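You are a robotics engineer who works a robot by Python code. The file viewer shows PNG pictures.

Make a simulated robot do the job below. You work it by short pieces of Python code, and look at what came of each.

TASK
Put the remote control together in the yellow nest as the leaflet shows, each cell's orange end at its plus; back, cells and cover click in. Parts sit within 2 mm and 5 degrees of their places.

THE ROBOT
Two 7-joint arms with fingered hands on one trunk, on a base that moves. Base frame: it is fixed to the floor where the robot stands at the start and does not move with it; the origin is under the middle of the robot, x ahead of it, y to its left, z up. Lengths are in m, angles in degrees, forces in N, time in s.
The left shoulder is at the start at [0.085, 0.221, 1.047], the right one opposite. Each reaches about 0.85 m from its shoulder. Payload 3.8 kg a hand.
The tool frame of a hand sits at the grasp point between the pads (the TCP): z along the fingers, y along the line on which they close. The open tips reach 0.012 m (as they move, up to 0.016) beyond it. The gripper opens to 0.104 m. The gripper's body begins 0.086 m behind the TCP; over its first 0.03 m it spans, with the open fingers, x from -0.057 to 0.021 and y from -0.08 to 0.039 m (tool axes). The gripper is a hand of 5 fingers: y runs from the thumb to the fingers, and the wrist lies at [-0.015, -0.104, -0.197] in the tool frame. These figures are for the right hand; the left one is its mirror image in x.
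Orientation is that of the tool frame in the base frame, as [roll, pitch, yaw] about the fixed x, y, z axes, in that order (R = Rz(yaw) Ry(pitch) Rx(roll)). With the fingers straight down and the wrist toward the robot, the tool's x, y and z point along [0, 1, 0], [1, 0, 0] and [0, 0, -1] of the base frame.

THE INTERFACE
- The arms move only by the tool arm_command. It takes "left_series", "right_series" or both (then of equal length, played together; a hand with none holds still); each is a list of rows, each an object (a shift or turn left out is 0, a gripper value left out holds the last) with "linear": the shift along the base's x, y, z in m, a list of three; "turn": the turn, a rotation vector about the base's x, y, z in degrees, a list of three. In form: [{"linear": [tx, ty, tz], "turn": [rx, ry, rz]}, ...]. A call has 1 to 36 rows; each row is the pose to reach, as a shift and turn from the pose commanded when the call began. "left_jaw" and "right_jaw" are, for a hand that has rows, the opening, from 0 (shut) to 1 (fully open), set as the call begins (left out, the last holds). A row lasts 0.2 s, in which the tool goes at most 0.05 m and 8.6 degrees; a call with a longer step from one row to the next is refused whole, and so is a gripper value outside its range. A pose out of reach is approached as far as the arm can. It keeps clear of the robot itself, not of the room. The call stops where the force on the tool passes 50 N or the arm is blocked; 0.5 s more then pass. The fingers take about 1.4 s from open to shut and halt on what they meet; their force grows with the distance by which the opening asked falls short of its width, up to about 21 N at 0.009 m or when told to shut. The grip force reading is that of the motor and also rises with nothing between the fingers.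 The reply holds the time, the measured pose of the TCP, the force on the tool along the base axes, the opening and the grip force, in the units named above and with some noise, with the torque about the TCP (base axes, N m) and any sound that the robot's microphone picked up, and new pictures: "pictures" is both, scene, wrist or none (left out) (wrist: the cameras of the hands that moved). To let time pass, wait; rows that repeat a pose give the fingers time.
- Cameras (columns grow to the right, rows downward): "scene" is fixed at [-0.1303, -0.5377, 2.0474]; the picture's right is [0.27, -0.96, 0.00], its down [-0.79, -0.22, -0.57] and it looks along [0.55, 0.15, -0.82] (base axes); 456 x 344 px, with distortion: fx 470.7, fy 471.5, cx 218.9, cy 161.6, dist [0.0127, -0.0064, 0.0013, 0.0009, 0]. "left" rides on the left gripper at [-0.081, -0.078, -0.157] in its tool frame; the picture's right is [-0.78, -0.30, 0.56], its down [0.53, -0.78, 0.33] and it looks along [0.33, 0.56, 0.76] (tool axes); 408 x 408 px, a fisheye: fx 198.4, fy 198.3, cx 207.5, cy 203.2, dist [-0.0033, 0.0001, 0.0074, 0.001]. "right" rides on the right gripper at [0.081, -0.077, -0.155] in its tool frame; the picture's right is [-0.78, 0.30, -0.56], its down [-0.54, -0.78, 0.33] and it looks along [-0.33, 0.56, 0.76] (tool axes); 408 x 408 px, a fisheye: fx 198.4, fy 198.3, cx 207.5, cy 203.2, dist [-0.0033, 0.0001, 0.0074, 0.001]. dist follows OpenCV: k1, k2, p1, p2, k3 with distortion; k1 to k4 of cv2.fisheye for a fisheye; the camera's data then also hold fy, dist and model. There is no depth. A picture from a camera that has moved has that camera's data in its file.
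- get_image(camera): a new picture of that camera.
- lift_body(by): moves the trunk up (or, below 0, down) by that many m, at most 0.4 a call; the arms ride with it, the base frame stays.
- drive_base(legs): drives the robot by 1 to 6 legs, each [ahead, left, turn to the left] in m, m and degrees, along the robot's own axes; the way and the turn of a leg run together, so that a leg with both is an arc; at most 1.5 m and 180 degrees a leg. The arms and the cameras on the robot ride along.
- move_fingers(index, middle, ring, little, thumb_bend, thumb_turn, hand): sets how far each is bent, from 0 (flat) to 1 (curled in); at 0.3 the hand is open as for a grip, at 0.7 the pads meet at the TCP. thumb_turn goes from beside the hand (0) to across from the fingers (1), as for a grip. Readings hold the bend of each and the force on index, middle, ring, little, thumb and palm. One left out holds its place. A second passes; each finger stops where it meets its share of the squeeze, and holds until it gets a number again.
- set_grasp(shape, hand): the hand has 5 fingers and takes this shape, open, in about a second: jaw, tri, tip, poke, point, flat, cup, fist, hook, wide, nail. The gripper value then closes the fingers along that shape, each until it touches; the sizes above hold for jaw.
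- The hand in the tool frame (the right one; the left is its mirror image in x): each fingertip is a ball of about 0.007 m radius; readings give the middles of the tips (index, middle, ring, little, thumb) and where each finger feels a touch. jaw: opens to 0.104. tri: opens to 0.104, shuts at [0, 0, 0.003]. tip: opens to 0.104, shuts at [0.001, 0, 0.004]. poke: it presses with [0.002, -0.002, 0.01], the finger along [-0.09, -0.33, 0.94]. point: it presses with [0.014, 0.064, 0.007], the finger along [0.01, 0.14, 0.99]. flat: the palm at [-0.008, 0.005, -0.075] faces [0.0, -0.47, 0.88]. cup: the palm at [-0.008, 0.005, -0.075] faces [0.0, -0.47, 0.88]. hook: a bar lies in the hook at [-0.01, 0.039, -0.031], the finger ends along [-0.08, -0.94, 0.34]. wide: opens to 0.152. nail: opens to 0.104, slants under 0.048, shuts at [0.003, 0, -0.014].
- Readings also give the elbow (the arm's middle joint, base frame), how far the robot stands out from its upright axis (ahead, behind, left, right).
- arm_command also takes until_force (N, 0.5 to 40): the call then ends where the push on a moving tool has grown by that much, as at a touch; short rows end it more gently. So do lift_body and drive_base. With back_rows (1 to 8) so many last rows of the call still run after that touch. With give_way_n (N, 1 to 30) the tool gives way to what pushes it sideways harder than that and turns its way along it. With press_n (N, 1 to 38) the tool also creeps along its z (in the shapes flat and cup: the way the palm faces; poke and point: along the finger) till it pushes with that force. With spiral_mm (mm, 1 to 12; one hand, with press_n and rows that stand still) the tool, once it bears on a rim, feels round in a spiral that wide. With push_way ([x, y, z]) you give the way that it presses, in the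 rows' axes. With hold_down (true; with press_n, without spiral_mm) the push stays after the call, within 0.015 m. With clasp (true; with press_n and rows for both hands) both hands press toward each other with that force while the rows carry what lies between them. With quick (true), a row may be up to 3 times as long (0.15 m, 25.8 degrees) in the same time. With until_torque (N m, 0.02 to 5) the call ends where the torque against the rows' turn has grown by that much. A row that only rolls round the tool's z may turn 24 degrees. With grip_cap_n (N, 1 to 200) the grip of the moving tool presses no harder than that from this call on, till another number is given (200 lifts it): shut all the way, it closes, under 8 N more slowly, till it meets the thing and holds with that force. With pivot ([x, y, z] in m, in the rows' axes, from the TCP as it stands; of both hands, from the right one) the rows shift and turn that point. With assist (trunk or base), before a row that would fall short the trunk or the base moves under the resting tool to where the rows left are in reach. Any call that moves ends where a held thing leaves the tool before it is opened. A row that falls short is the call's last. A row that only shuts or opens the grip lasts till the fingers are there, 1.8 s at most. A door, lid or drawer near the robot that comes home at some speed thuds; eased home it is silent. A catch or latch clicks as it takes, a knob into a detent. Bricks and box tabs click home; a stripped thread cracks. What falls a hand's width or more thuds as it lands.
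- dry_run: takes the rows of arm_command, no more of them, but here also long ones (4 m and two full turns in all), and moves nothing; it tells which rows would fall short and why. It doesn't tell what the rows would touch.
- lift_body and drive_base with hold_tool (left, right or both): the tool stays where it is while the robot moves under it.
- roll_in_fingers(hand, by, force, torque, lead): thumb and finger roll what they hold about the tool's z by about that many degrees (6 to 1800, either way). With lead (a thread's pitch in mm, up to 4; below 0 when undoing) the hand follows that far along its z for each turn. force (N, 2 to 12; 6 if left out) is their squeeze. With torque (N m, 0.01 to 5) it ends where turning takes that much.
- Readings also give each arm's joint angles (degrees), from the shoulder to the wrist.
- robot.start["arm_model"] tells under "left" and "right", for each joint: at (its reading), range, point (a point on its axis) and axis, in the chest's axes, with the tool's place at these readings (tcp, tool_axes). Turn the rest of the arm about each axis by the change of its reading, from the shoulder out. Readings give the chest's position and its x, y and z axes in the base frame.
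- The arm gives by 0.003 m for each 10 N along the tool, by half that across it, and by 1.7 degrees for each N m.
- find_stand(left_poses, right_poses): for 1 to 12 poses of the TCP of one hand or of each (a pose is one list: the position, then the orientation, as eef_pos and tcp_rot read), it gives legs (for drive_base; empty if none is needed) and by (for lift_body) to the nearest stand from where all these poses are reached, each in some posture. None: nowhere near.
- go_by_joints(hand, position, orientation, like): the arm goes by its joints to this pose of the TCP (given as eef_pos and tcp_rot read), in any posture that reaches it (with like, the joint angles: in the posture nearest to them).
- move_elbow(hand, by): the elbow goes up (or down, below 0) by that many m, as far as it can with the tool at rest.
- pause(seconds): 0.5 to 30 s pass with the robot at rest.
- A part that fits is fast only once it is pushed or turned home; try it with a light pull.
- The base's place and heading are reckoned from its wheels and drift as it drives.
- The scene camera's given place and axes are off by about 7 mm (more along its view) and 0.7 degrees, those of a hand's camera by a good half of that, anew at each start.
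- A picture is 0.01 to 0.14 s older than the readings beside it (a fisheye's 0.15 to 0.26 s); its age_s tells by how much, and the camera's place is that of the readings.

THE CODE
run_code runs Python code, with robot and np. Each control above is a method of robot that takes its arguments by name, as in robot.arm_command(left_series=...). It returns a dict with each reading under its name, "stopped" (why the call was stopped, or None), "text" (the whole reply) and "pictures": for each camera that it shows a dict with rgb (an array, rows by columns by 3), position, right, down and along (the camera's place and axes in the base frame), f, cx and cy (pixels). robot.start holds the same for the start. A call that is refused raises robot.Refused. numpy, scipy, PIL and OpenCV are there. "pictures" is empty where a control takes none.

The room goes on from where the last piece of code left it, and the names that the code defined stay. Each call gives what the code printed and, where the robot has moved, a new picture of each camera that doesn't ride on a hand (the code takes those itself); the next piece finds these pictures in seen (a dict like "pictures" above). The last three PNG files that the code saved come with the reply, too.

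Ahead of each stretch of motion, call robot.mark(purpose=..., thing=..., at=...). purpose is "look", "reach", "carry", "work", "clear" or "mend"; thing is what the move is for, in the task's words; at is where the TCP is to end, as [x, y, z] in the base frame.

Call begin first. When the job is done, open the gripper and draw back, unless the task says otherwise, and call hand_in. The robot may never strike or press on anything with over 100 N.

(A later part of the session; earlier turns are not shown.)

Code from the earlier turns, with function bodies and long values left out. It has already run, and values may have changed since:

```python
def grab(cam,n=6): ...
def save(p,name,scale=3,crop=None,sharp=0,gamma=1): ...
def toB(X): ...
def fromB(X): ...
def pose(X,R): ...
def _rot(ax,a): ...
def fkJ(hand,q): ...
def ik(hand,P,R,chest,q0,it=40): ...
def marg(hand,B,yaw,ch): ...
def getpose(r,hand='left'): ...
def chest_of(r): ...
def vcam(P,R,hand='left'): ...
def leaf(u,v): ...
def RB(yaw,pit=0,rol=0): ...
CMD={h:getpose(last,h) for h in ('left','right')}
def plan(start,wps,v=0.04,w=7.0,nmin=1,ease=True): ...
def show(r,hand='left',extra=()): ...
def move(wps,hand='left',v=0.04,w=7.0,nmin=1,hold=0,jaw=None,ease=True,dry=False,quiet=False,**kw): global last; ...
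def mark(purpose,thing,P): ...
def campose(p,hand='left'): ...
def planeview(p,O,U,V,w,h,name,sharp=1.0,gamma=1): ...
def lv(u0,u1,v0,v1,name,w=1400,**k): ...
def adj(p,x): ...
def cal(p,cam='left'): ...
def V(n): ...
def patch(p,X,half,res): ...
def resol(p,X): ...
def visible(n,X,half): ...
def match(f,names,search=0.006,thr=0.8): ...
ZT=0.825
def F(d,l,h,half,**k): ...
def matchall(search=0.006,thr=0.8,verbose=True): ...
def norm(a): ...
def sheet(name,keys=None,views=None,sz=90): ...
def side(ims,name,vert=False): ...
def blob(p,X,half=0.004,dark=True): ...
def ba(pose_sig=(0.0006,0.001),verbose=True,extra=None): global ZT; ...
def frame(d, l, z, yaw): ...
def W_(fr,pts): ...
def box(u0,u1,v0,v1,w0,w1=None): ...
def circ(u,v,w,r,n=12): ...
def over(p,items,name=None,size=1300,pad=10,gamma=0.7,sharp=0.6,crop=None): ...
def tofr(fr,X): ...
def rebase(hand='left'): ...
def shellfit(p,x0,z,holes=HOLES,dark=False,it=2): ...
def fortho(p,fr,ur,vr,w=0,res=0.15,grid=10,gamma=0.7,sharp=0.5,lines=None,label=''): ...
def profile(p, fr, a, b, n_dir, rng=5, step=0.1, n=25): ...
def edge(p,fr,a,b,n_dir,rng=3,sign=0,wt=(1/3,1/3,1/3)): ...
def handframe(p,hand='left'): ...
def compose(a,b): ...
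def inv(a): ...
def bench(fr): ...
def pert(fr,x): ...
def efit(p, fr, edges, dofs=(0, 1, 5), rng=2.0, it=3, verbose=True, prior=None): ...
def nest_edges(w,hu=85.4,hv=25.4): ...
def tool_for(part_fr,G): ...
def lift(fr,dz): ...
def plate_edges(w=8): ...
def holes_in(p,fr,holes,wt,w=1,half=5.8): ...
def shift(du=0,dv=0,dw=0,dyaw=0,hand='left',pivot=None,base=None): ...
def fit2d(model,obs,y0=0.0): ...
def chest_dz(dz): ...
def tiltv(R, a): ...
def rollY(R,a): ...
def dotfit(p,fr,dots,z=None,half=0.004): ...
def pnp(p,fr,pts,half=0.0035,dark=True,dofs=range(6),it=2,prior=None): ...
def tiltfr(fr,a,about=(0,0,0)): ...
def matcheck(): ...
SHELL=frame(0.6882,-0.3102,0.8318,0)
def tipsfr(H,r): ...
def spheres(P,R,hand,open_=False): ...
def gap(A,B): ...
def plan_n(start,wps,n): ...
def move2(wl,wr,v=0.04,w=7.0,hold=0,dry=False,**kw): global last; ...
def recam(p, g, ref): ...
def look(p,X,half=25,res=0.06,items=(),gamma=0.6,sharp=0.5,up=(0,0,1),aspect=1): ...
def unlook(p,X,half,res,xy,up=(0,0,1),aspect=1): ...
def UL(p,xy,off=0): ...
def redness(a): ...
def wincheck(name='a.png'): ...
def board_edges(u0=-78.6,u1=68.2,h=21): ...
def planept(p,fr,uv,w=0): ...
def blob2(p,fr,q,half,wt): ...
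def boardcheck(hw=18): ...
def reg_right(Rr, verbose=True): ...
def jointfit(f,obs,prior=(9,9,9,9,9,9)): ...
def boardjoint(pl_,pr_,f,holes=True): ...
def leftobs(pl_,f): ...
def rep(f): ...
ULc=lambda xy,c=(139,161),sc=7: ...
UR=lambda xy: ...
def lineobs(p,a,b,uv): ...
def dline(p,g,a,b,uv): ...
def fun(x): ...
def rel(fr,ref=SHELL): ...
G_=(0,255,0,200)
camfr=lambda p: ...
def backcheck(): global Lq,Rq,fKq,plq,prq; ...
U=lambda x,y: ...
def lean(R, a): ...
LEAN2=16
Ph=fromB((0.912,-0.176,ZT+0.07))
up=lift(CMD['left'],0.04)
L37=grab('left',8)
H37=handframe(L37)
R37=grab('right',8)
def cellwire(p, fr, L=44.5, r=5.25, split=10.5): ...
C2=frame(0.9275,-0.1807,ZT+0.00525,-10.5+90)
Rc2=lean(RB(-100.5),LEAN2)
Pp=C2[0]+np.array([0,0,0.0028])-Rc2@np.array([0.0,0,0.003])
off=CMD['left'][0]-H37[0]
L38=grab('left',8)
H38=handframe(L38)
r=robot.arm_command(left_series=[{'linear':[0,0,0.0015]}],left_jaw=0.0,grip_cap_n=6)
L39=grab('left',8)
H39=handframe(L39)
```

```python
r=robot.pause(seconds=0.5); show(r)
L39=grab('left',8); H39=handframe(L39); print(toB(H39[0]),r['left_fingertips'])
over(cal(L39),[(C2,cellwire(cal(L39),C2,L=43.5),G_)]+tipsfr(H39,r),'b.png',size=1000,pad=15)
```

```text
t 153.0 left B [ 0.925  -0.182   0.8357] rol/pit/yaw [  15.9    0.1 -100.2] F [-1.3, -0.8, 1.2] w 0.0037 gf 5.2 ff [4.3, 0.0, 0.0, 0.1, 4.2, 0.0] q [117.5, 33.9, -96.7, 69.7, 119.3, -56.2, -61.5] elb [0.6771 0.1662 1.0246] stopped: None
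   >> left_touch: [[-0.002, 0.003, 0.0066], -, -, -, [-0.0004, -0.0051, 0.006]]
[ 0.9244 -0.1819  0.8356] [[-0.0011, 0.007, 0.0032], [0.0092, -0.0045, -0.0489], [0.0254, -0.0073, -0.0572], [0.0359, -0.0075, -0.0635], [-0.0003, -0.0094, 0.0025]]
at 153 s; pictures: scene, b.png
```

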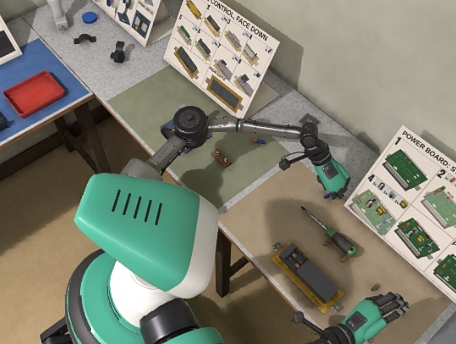

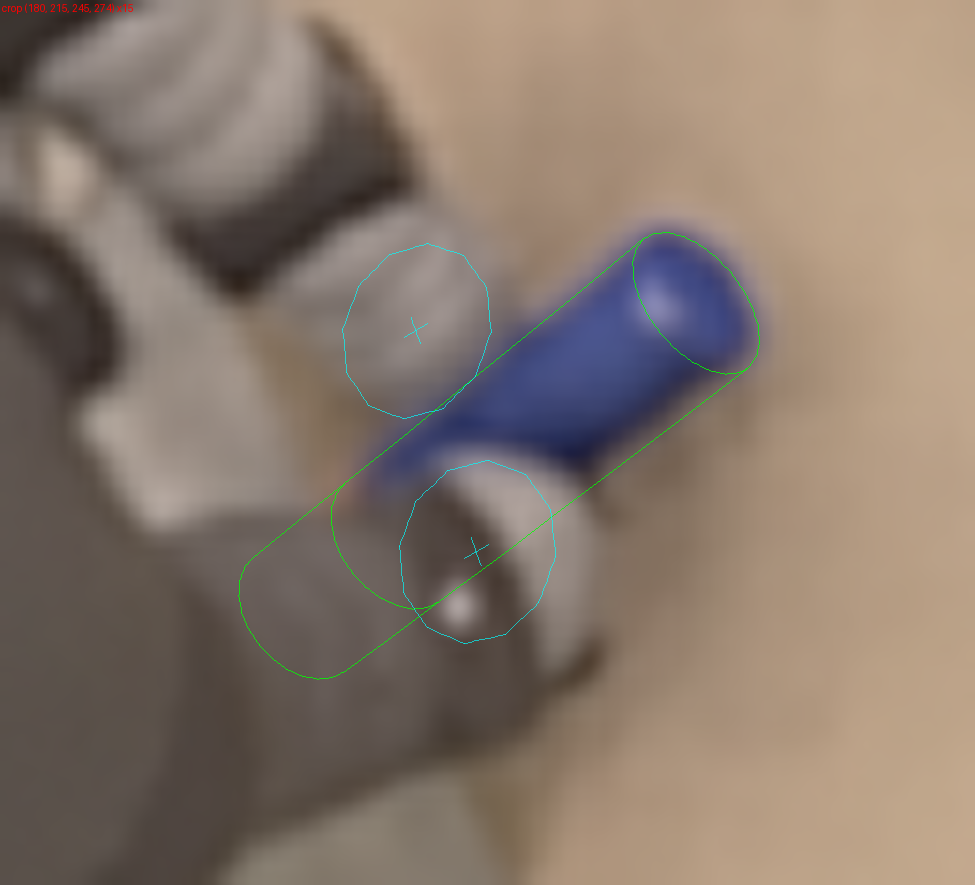

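```python
rebase()
mark('mend','cell',shift(dv=1.8,dw=-3)[0])
r=robot.arm_command(left_series=[{}],left_jaw=0.15)
r=move([shift(dv=1.8,dw=-3.0)],v=0.003,nmin=2,ease=False)
r=robot.arm_command(left_series=[{}],left_jaw=0.0,grip_cap_n=6); show(r)
L39=grab('left',8); H39=handframe(L39); print(toB(H39[0]),r['left_fingertips'])
over(cal(L39),[(C2,cellwire(cal(L39),C2,L=43.5),G_)]+tipsfr(H39,r),'b.png',size=1000,pad=15)
```

```text
t 155.1 left B [ 0.9268 -0.1809  0.8327] rol/pit/yaw [  15.9    0.1 -100.2] F [0.4, 0.1, 2.5] w 0.0173 gf 0.0 ff [1.1, 0.1, 0.1, 0.0, 1.8, 0.1] q [117.1, 33.7, -96.6, 69.2, 119.3, -56.1, -61.9] elb [0.6768 0.1641 1.0246] stopped: None
   >> left_touch: [[-0.0023, 0.0154, 0.0117], -, -, -, [-0.0024, -0.0186, 0.0124]]
   >> left joints allow a turn about the tool's z of: [40.0, -30.0]
t 155.8 left B [ 0.9277 -0.1827  0.8335] rol/pit/yaw [  15.7    0.2 -100.2] F [-0.3, -1.6, 3.6] w 0.0046 gf 2.0 ff [3.7, 0.0, 0.1, 0.0, 1.0, 0.0] q [117.2, 33.7, -96.6, 69.2, 119.4, -56.1, -61.9] elb [0.6768 0.1641 1.0246] stopped: None
   >> left_touch: [[-0.0034, 0.0127, 0.0122], -, -, -, [-0.0017, -0.0039, 0.0063]]
   >> left joints allow a turn about the tool's z of: [40.0, -30.0]
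[ 0.9275 -0.1805  0.8342] [[-0.0006, 0.0116, 0.0056], [0.0088, -0.0032, -0.0466], [0.0246, -0.0067, -0.056], [0.0352, -0.0081, -0.0612], [0.0, -0.0103, 0.0027]]
at 156 s; pictures: scene, b.png
```

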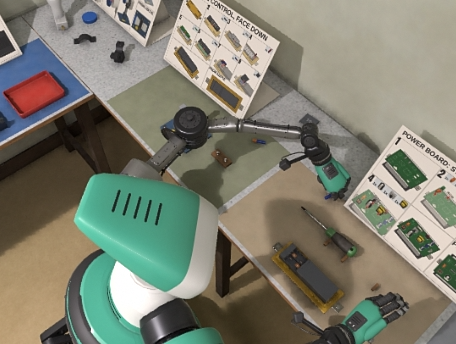

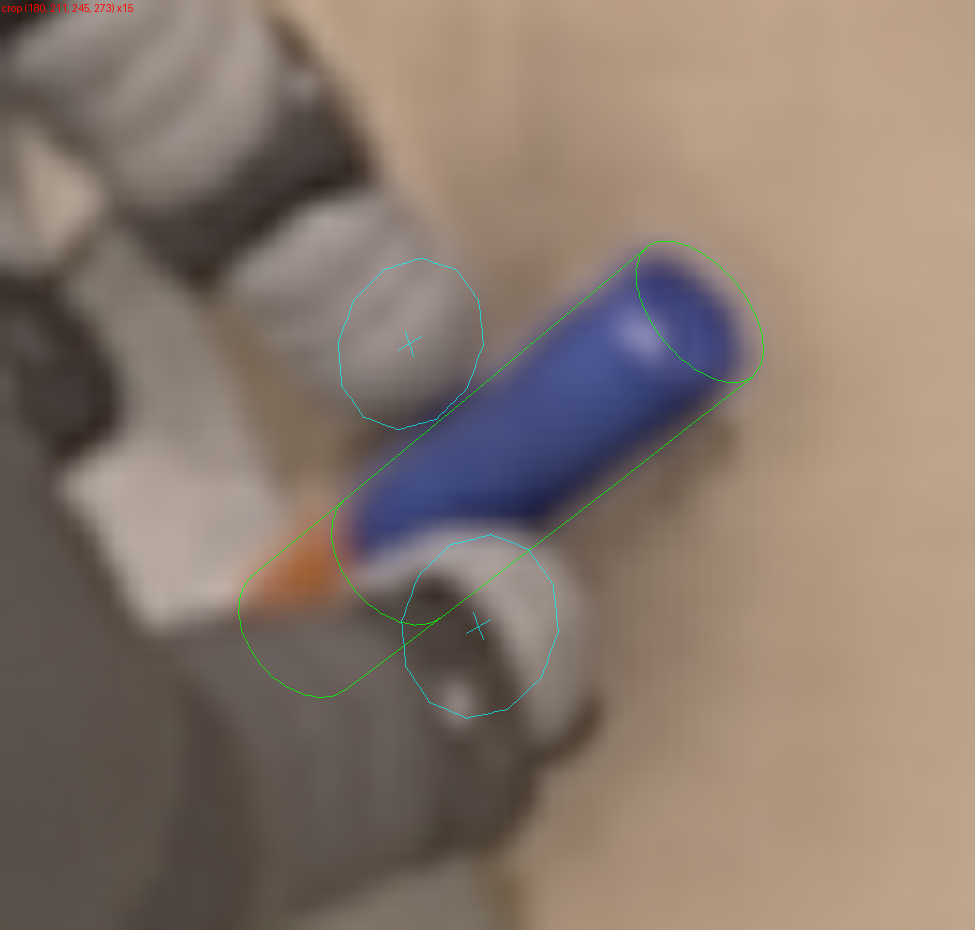

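```python
r=robot.arm_command(left_series=[{'linear':[0,0,0.0009]}]*4); show(r)
L39=grab('left',8); H39=handframe(L39); print(toB(H39[0]),r['left_fingertips'])
over(cal(L39),[(C2,cellwire(cal(L39),C2,L=43.5),G_)]+tipsfr(H39,r),'b.png',size=1000,pad=15)
```

```text
t 156.9 left B [ 0.9279 -0.1826  0.8335] rol/pit/yaw [  15.7    0.1 -100.1] F [-2.3, 0.0, 3.1] w 0.003 gf 4.5 ff [6.8, 0.0, 0.0, 0.0, 4.2, 0.1] q [117.1, 33.6, -96.5, 69.1, 119.4, -56.2, -62.0] elb [0.6768 0.1641 1.0246] stopped: None
   >> left_touch: [[-0.0018, 0.0072, 0.0065], -, -, -, [-0.0017, -0.004, 0.0051]]
   >> left joints allow a turn about the tool's z of: [40.0, -40.0]
[ 0.9277 -0.1804  0.8343] [[-0.0008, 0.0102, 0.0047], [0.0087, -0.0033, -0.0545], [0.0254, -0.0072, -0.0621], [0.0365, -0.0071, -0.0673], [0.0007, -0.0094, 0.0029]]
at 157 s; pictures: scene, b.png
```

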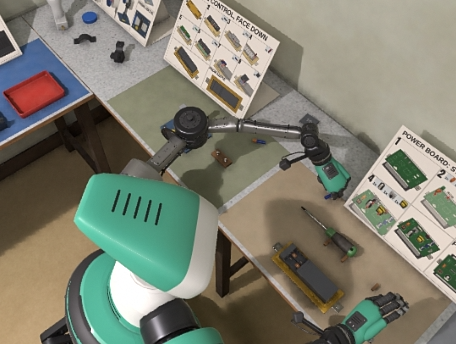

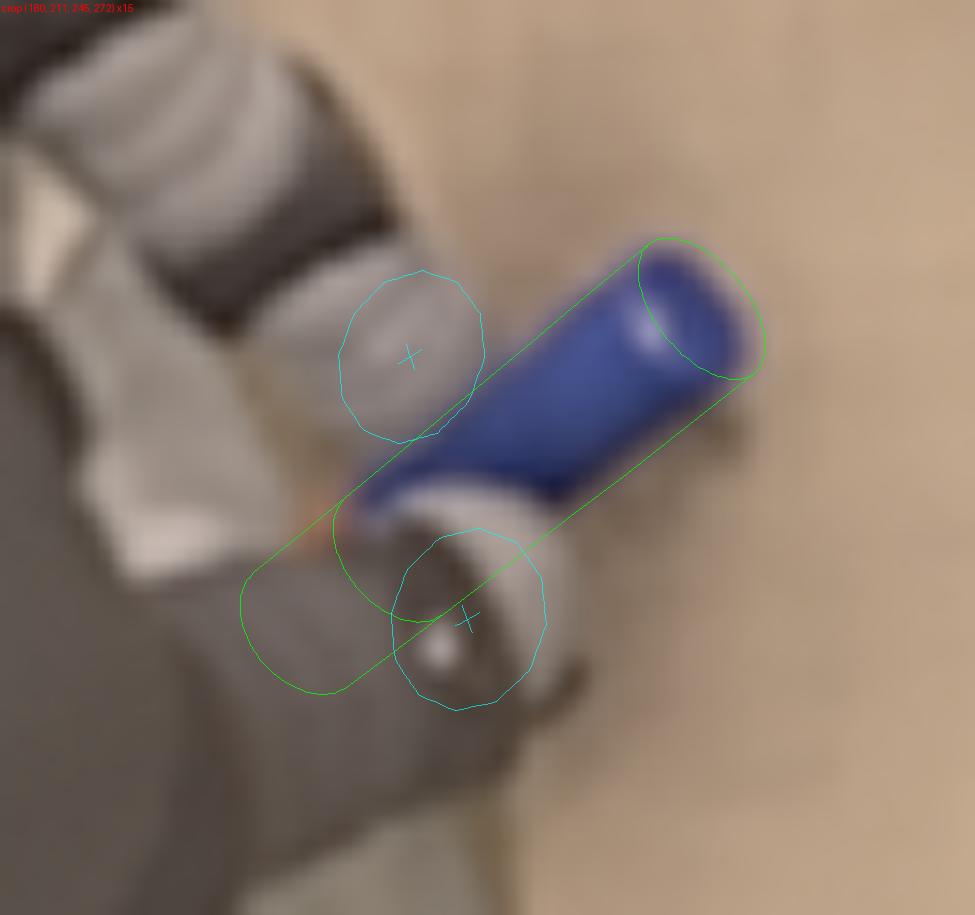

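```python
rebase()
P1=shift(dv=-4,dw=35)
mark('carry','cell',W_(SHELL,(-46,-7,40)))
r=move([shift(dw=10),P1],v=0.008,ease=False)
L40=grab('left',8); H40=handframe(L40); print(toB(H40[0]),r['left_fingertips'])
Cg=compose(H40,compose(inv(H39),C2))
over(cal(L40),[(Cg,cellwire(cal(L40),Cg,L=43.5),G_)]+tipsfr(H40,r),'b.png',size=1000,pad=15)
R40=grab('right',8); save(R40,'r.png',10,crop=(40,10,130,80),gamma=0.7)
```

```text
t 158.0 left B [ 0.9274 -0.1809  0.8442] rol/pit/yaw [  15.8    0.1 -100.2] F [0.0, 1.3, -0.3] w 0.0 gf 5.3 ff [0.0, 0.1, 0.0, 0.0, 0.0, 0.1] q [117.7, 33.5, -95.3, 68.8, 118.9, -57.8, -61.3] elb [0.6788 0.1597 1.0259] stopped: stopped in row 4 (left hand): the held thing left the tool; the commanded pose is now the measured one
   >> left joints allow a turn about the tool's z of: [40.0, -40.0]
   >> stopped in row 4 (left hand): the held thing left the tool; the commanded pose is now the measured one
[ 0.9274 -0.1821  0.8456] [[-0.0021, 0.0051, 0.004], [0.0081, -0.0041, -0.0481], [0.0251, -0.0071, -0.0557], [0.0358, -0.0073, -0.063], [-0.0005, -0.0059, 0.0032]]
at 158 s; pictures: scene, b.png, r.png
```

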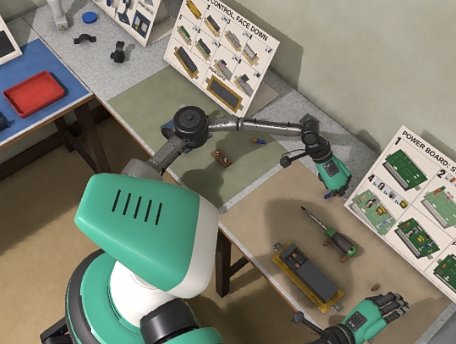

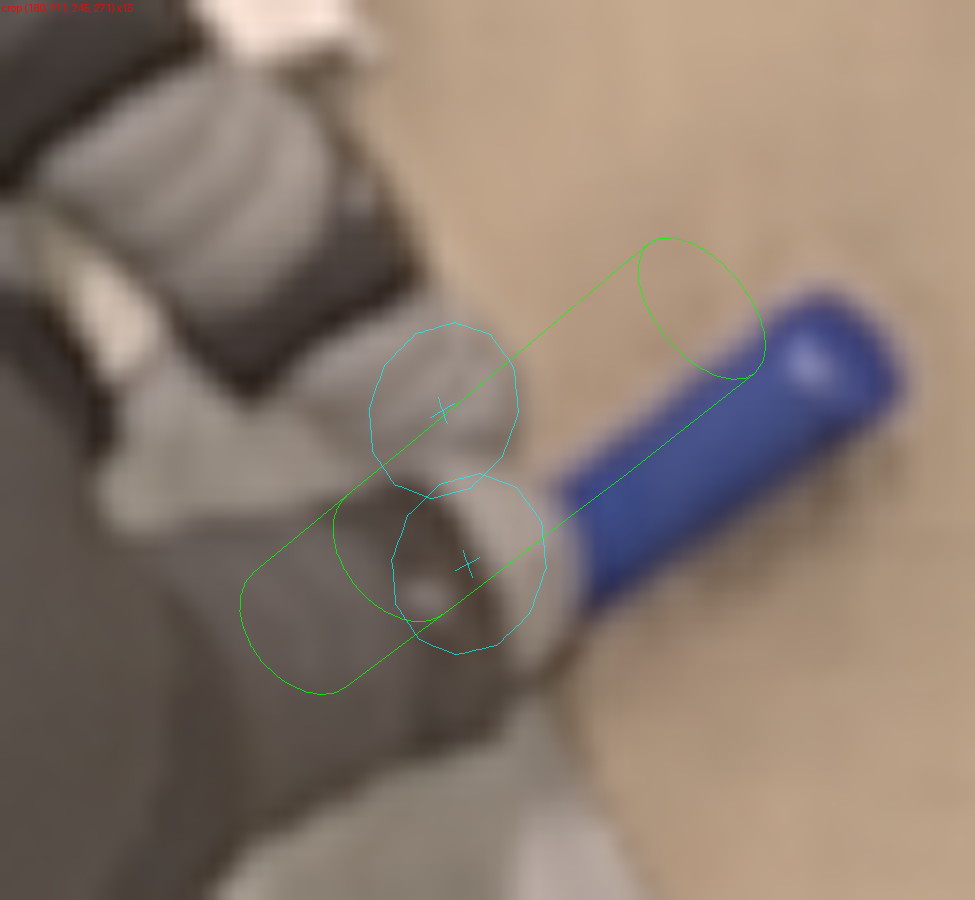

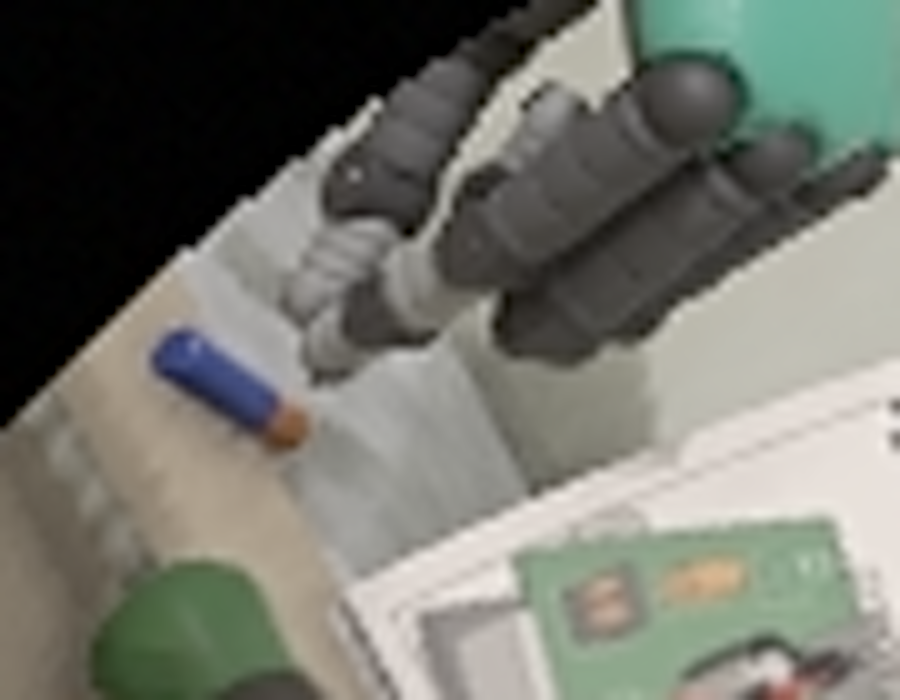

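```python
rebase()
LEAN2=8
Rc2=lean(RB(-100.5),LEAN2); Ph=fromB((0.924,-0.180,ZT+0.038))
mark('mend','cell',Ph)
r=move([(Ph,Rc2)],v=0.01,w=4)
r=robot.set_grasp(shape='nail',hand='left'); show(r); print(r['left_fingertips'])
L41=grab('left',8); H41=handframe(L41); R41=grab('right',8); print(toB(H41[0]))
save(L41,'l.png',5,crop=(100,130,320,350),gamma=0.7,sharp=0.5); save(R41,'r.png',8,crop=(30,0,170,110),gamma=0.7,sharp=0.3)
fortho(cal(L41),frame(0.927,-0.182,ZT+0.00525,0),(-40,60),(-50,50),res=0.12).save('a.png')
```

```text
t 158.9 left B [ 0.9249 -0.1792  0.8594] rol/pit/yaw [   7.9    0.1 -100.3] F [1.1, 0.7, -0.2] w 0.0 gf 6.0 ff [0.0, 0.0, 0.0, 0.0, 0.0, 0.0] q [117.9, 28.6, -93.3, 58.5, 123.5, -68.0, -62.1] elb [0.6824 0.1395 1.0296] stopped: None
   >> left joints allow a turn about the tool's z of: [30.0, -190.0]
t 159.8 left B [ 0.925  -0.1795  0.8593] rol/pit/yaw [   7.9   -0.  -100.4] F [0.3, -0.2, 0.4] w 0.0956 gf 0.0 ff [0.1, 0.1, 0.0, 0.0, 0.0, 0.1] q [117.9, 28.5, -93.4, 58.4, 123.4, -68.0, -62.0] elb [0.6801 0.1365 1.0301] stopped: None
[[0.0013, 0.0552, 0.003], [0.0088, -0.0047, -0.0493], [0.0248, -0.0063, -0.0557], [0.0356, -0.0079, -0.063], [0.0, -0.0554, 0.0035]]
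[ 0.924  -0.1786  0.8609]
at 160 s; pictures: scene, l.png, r.png, a.png
```

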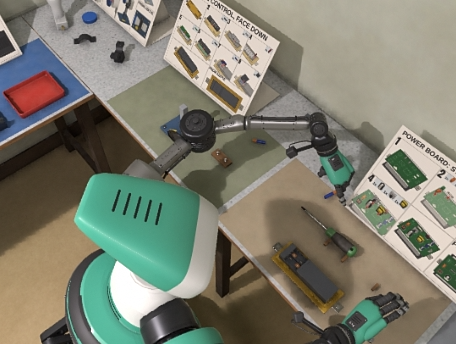

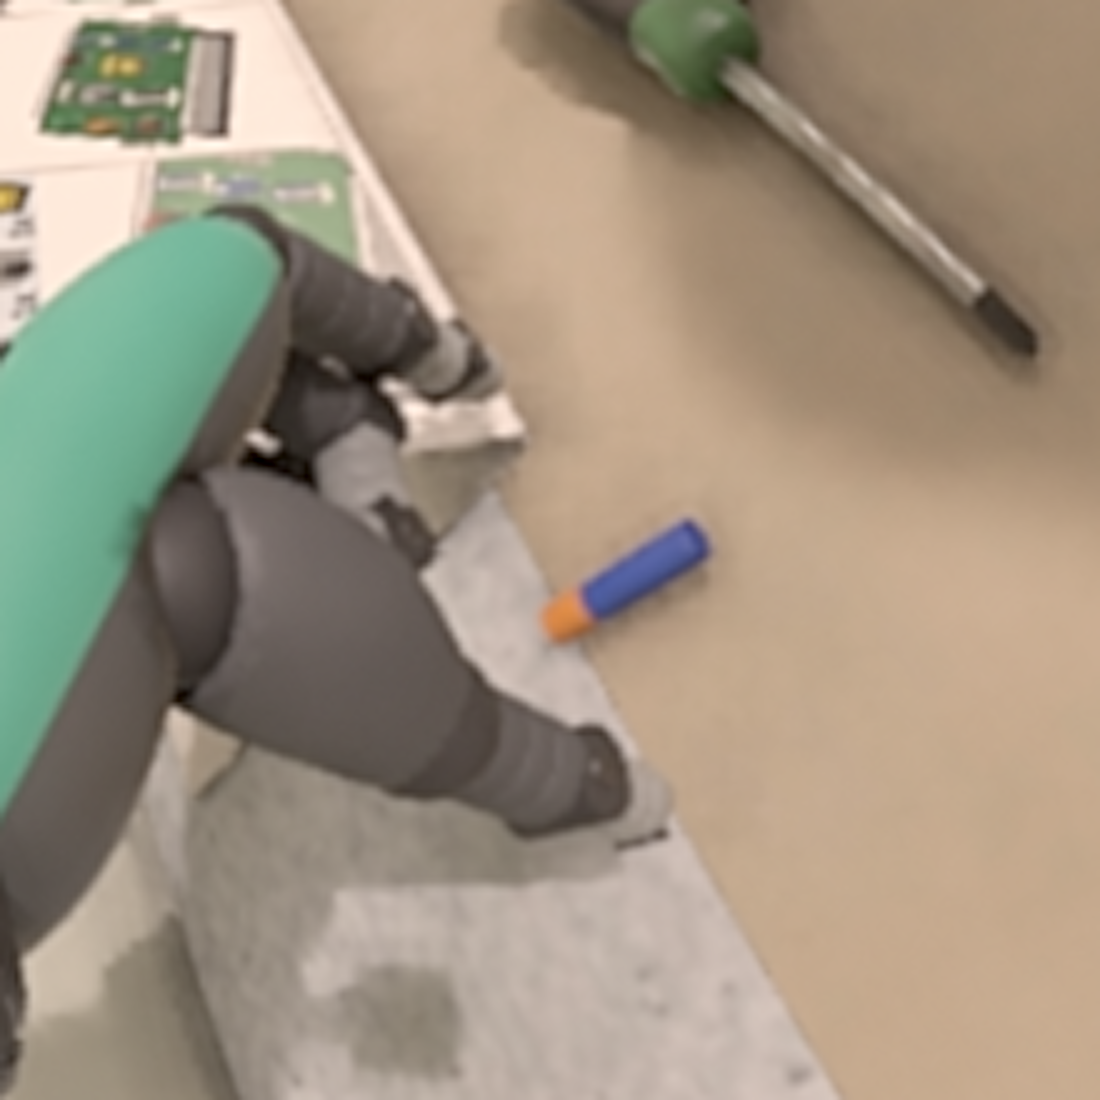

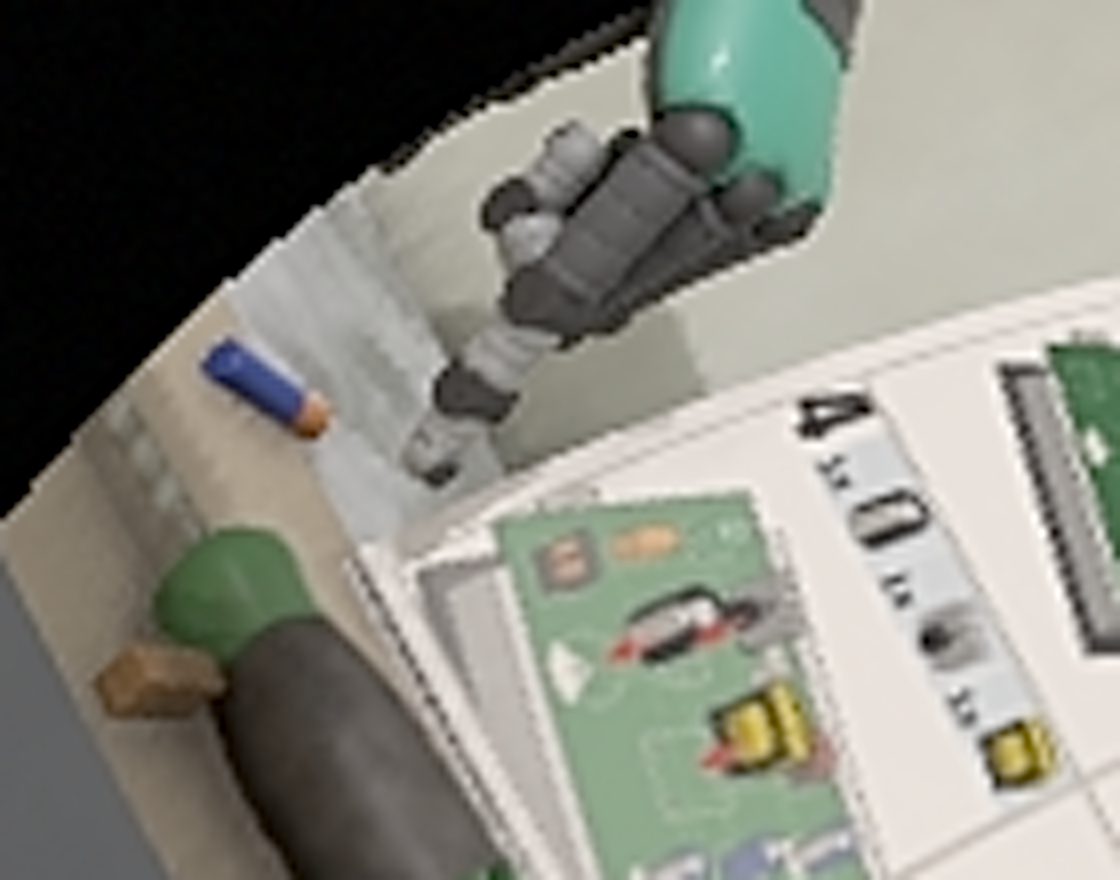

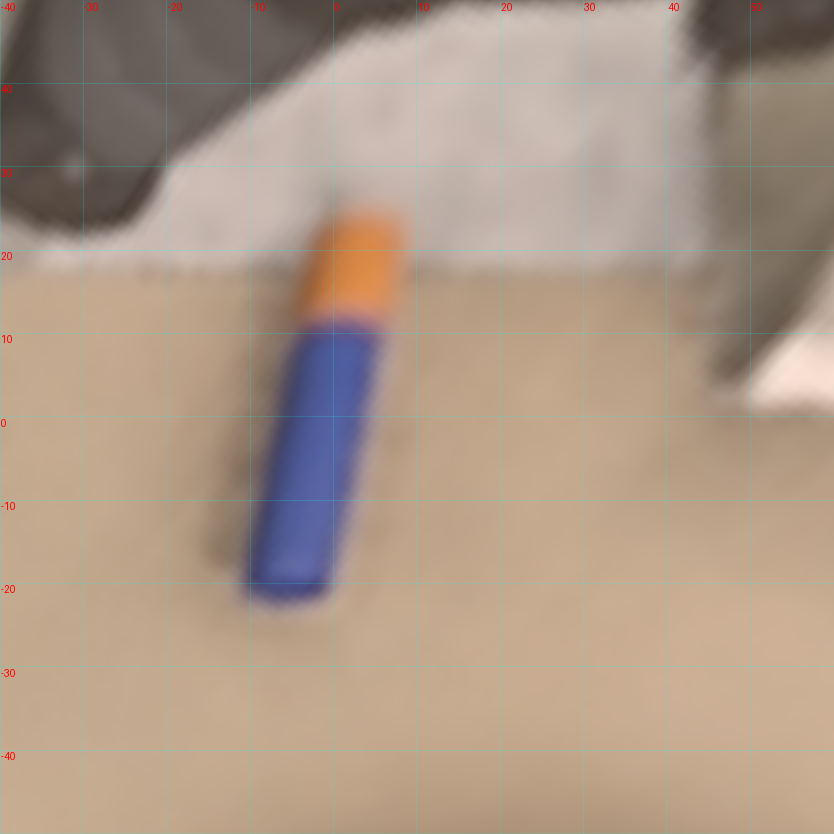

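```python
C2=frame(0.928,-0.1808,ZT+0.00525,-12+90)
Rc2=lean(RB(-102),LEAN2)
Ph=C2[0]+np.array([0,0,0.011])-Rc2@np.array([-0.002,0,-0.008])*np.array([1,1,0])
print(toB(Ph))
mark('reach','cell',Ph-[0,0,0.015])
r=move([(Ph,Rc2)],v=0.008,nmin=6,jaw=0.2)
L42=grab('left',8); H42=handframe(L42); R42=grab('right',8); print(toB(H42[0]),r['left_fingertips'])
print('tips rel cell',[tofr(C2,H42[0]+H42[1]@np.array(r['left_fingertips'][i])).round(1) for i in (0,4)])
over(cal(L42),[(C2,cellwire(cal(L42),C2,L=43.5),G_)]+tipsfr(H42,r),'b.png',size=1000,pad=25)
save(R42,'r.png',8,crop=(30,0,170,110),gamma=0.7,sharp=0.3)
```

```text
[ 0.931  -0.1814  0.838 ]
t 161.6 left B [ 0.9318 -0.1795  0.8378] rol/pit/yaw [   8.1    0.2 -101.7] F [0.3, 0.1, 0.2] w 0.0276 gf 0.0 ff [0.1, 0.0, 0.1, 0.0, 0.0, 0.0] q [115.1, 27.1, -92.5, 55.3, 123.3, -67.9, -66.1] elb [0.683  0.1313 1.0133] stopped: None
   >> left joints allow a turn about the tool's z of: [20.0, -180.0]
[ 0.9311 -0.181   0.839 ] [[-0.0026, 0.0192, -0.0141], [0.0086, -0.0033, -0.0483], [0.0248, -0.0063, -0.0557], [0.037, -0.0083, -0.0614], [-0.0026, -0.0205, -0.0145]]
tips rel cell [array([ -1.4, -18.7,  25.6]), array([-1.6, 21. , 25.8])]
at 162 s; pictures: scene, b.png, r.png
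```

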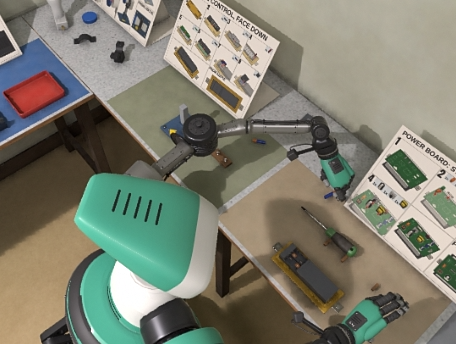

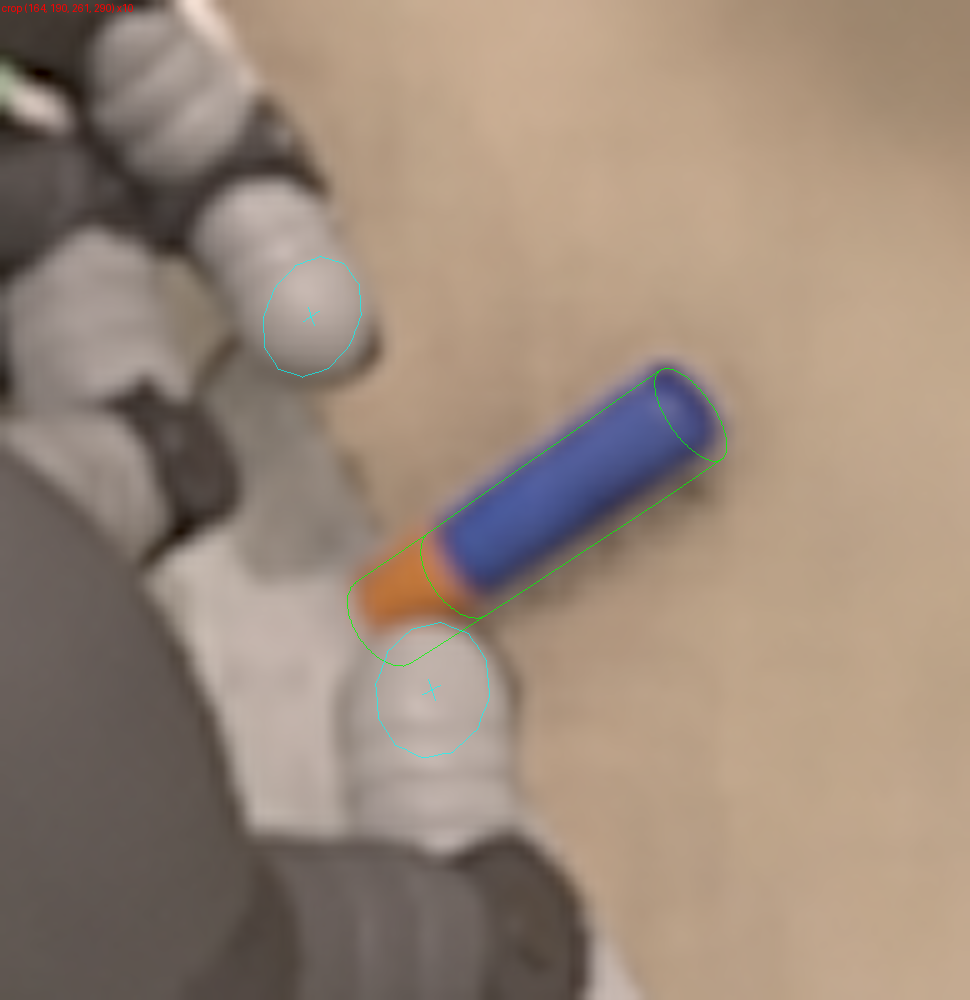

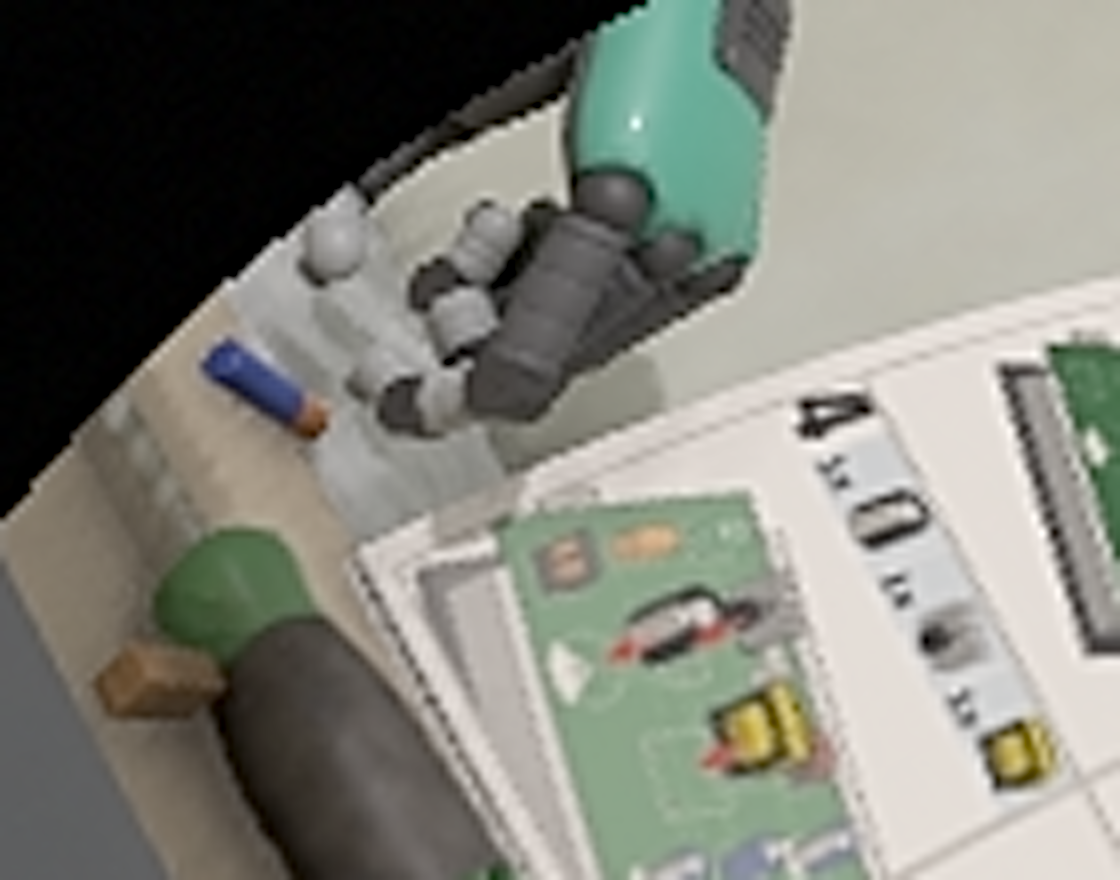

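```python
a_=shift(du=2.0,dv=1.0,dw=-18); b_=shift(du=2.0,dv=1.0,dw=-30)
mark('reach','cell',shift(du=2,dv=1,dw=-24)[0])
r=move([a_,b_],v=0.005,ease=False,until_force=2.0)
print(r['left_fingertips'])
L43=grab('left',6); H43=handframe(L43)
print('tips rel cell',[tofr(C2,H43[0]+H43[1]@np.array(r['left_fingertips'][i])).round(1) for i in (0,4)])
over(cal(L43),[(C2,cellwire(cal(L43),C2,L=43.5),G_)]+tipsfr(H43,r),'b.png',size=1000,pad=25)
R43=grab('right',8);save(R43,'r.png',8,crop=(30,0,170,110),gamma=0.7,sharp=0.3)
```

```text
t 163.7 left B [ 0.9327 -0.1818  0.8141] rol/pit/yaw [   8.1    0.2 -101.7] F [-0.5, -0.1, -0.6] w 0.0209 gf 0.0 ff [0.0, 0.1, 0.1, 0.0, 0.1, 0.1] q [113.2, 26.9, -93.8, 55.4, 123.7, -65.4, -67.3] elb [0.6797 0.1261 1.011 ] stopped: stopped in row 7 (left hand): the force on the tool changed by as much as was asked; the commanded pose now lies on the row's line, as far along as the tool got
   >> left joints allow a turn about the tool's z of: [20.0, -180.0]
   >> stopped in row 7 (left hand): the force on the tool changed by as much as was asked; the commanded pose now lies on the row's line, as far along as the tool got
[[-0.0017, 0.0176, -0.0141], [0.0086, -0.0033, -0.0483], [0.0248, -0.0063, -0.0557], [0.037, -0.0083, -0.0614], [-0.0023, -0.0186, -0.0148]]
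tips rel cell [array([  0.1, -18.1,   3.2]), array([-0.8, 18.1,  3.6])]
at 164 s; pictures: scene, b.png, r.png
```

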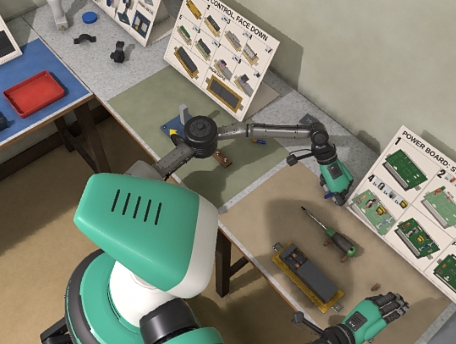

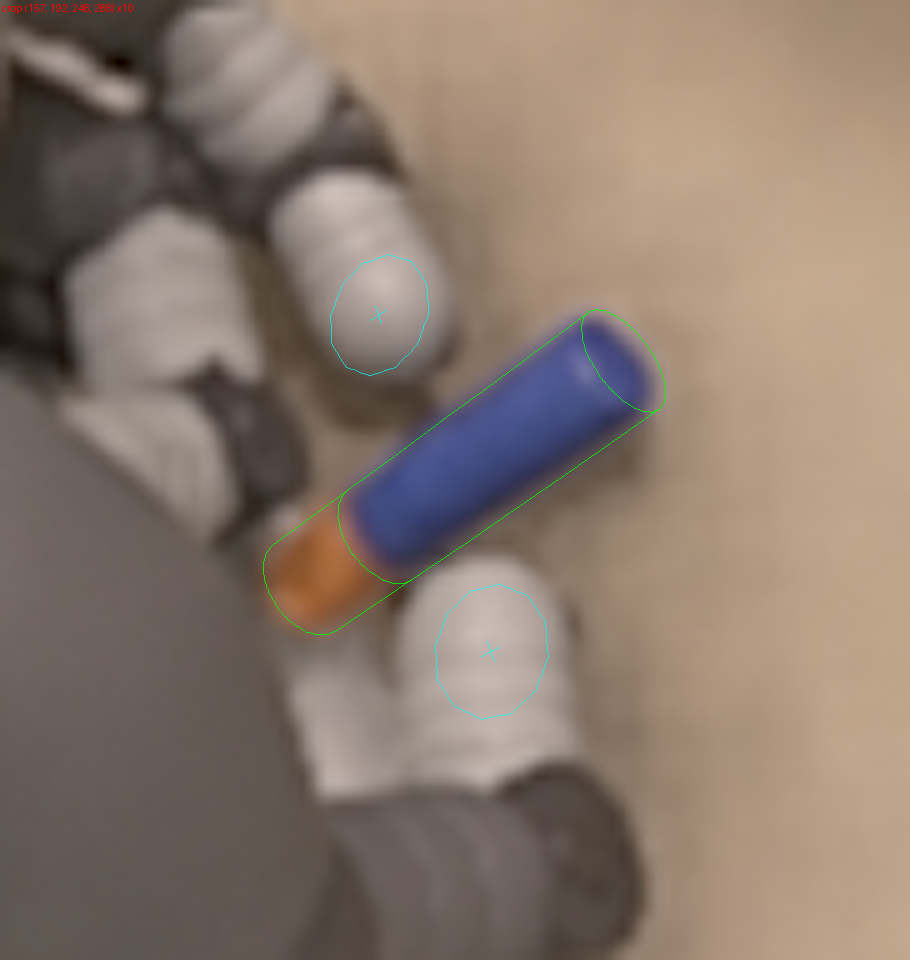

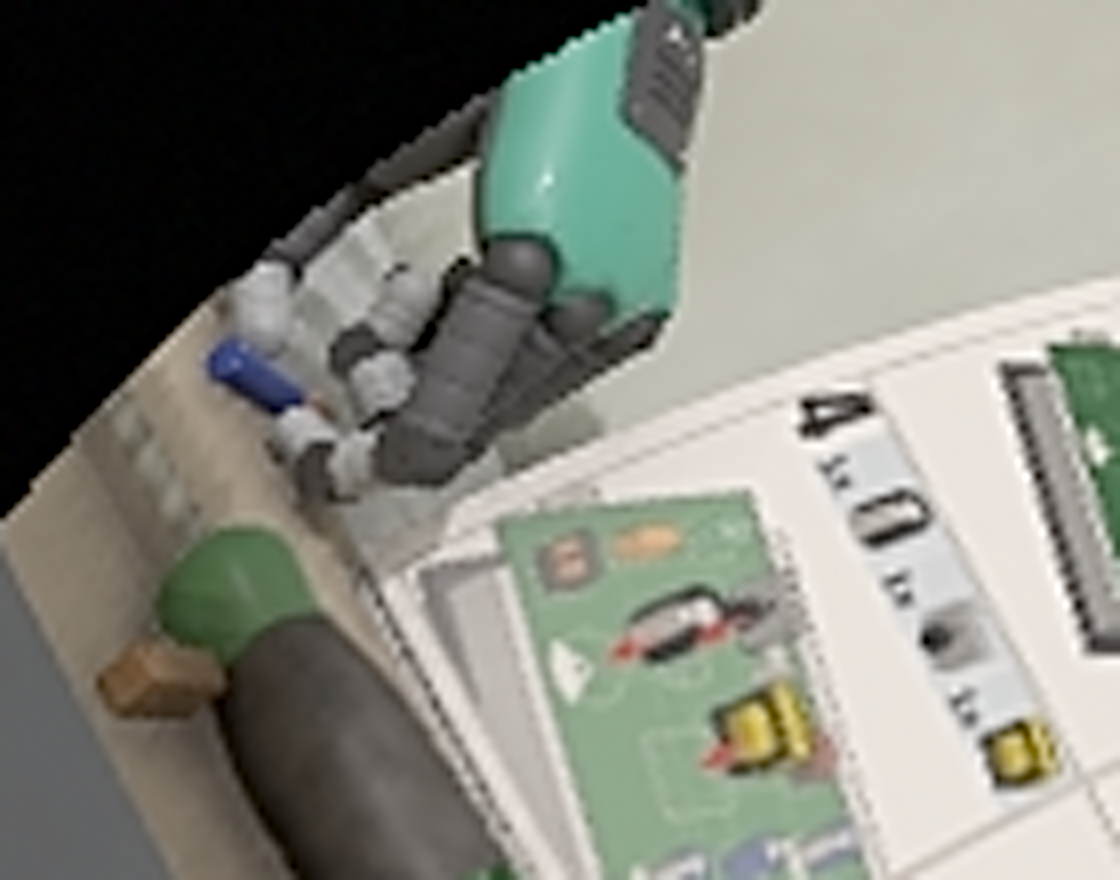

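```python
r=robot.arm_command(left_series=[{}]*3,press_n=3); show(r)
r=robot.arm_command(left_series=[{}]*6,left_jaw=0.0,grip_cap_n=5,press_n=3); show(r); rebase()
print(r['left_fingertips'])
L44=grab('left',6); H44=handframe(L44)
print('tips rel cell',[tofr(C2,H44[0]+H44[1]@np.array(r['left_fingertips'][i])).round(1) for i in (0,4)])
over(cal(L44),[(C2,cellwire(cal(L44),C2,L=43.5),G_)]+tipsfr(H44,r),'b.png',size=1000,pad=25)
R44=grab('right',8);save(R44,'r.png',8,crop=(30,0,170,110),gamma=0.7,sharp=0.3)
```

```text
t 164.5 left B [ 0.9332 -0.1831  0.8139] rol/pit/yaw [   8.2    0.3 -101.7] F [-1.7, -0.3, 3.4] w 0.0212 gf 0.1 ff [2.8, 0.0, 0.1, 0.0, 0.7, 0.0] q [112.9, 26.7, -93.7, 55.0, 123.8, -65.4, -67.6] elb [0.6828 0.1263 1.0088] stopped: None
   >> left_touch: [[-0.0052, 0.0134, -0.0068], -, -, -, [-0.0061, -0.0161, -0.0065]]
   >> left joints allow a turn about the tool's z of: [20.0, -180.0]
t 166.2 left B [ 0.9336 -0.1828  0.8136] rol/pit/yaw [   8.2    0.2 -101.7] F [-0.4, -0.9, 2.2] w 0.0076 gf 5.3 ff [6.1, 0.1, 0.1, 0.0, 3.0, 0.0] q [112.9, 26.7, -93.7, 54.9, 123.7, -65.5, -67.6] elb [0.6828 0.1263 1.0088] stopped: None
   >> left_touch: [[-0.0056, 0.0084, -0.0108], -, -, -, [-0.0031, -0.0064, -0.0133]]
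   >> left joints allow a turn about the tool's z of: [20.0, -180.0]
[[-0.0045, 0.0093, -0.0147], [0.0081, -0.0042, -0.0527], [0.0251, -0.0067, -0.0607], [0.0356, -0.0077, -0.0654], [-0.0025, -0.0117, -0.0158]]
tips rel cell [array([-2.4, -8.2,  1.9]), array([-0.6, 12.8,  3.1])]
at 166 s; pictures: scene, b.png, r.png
```

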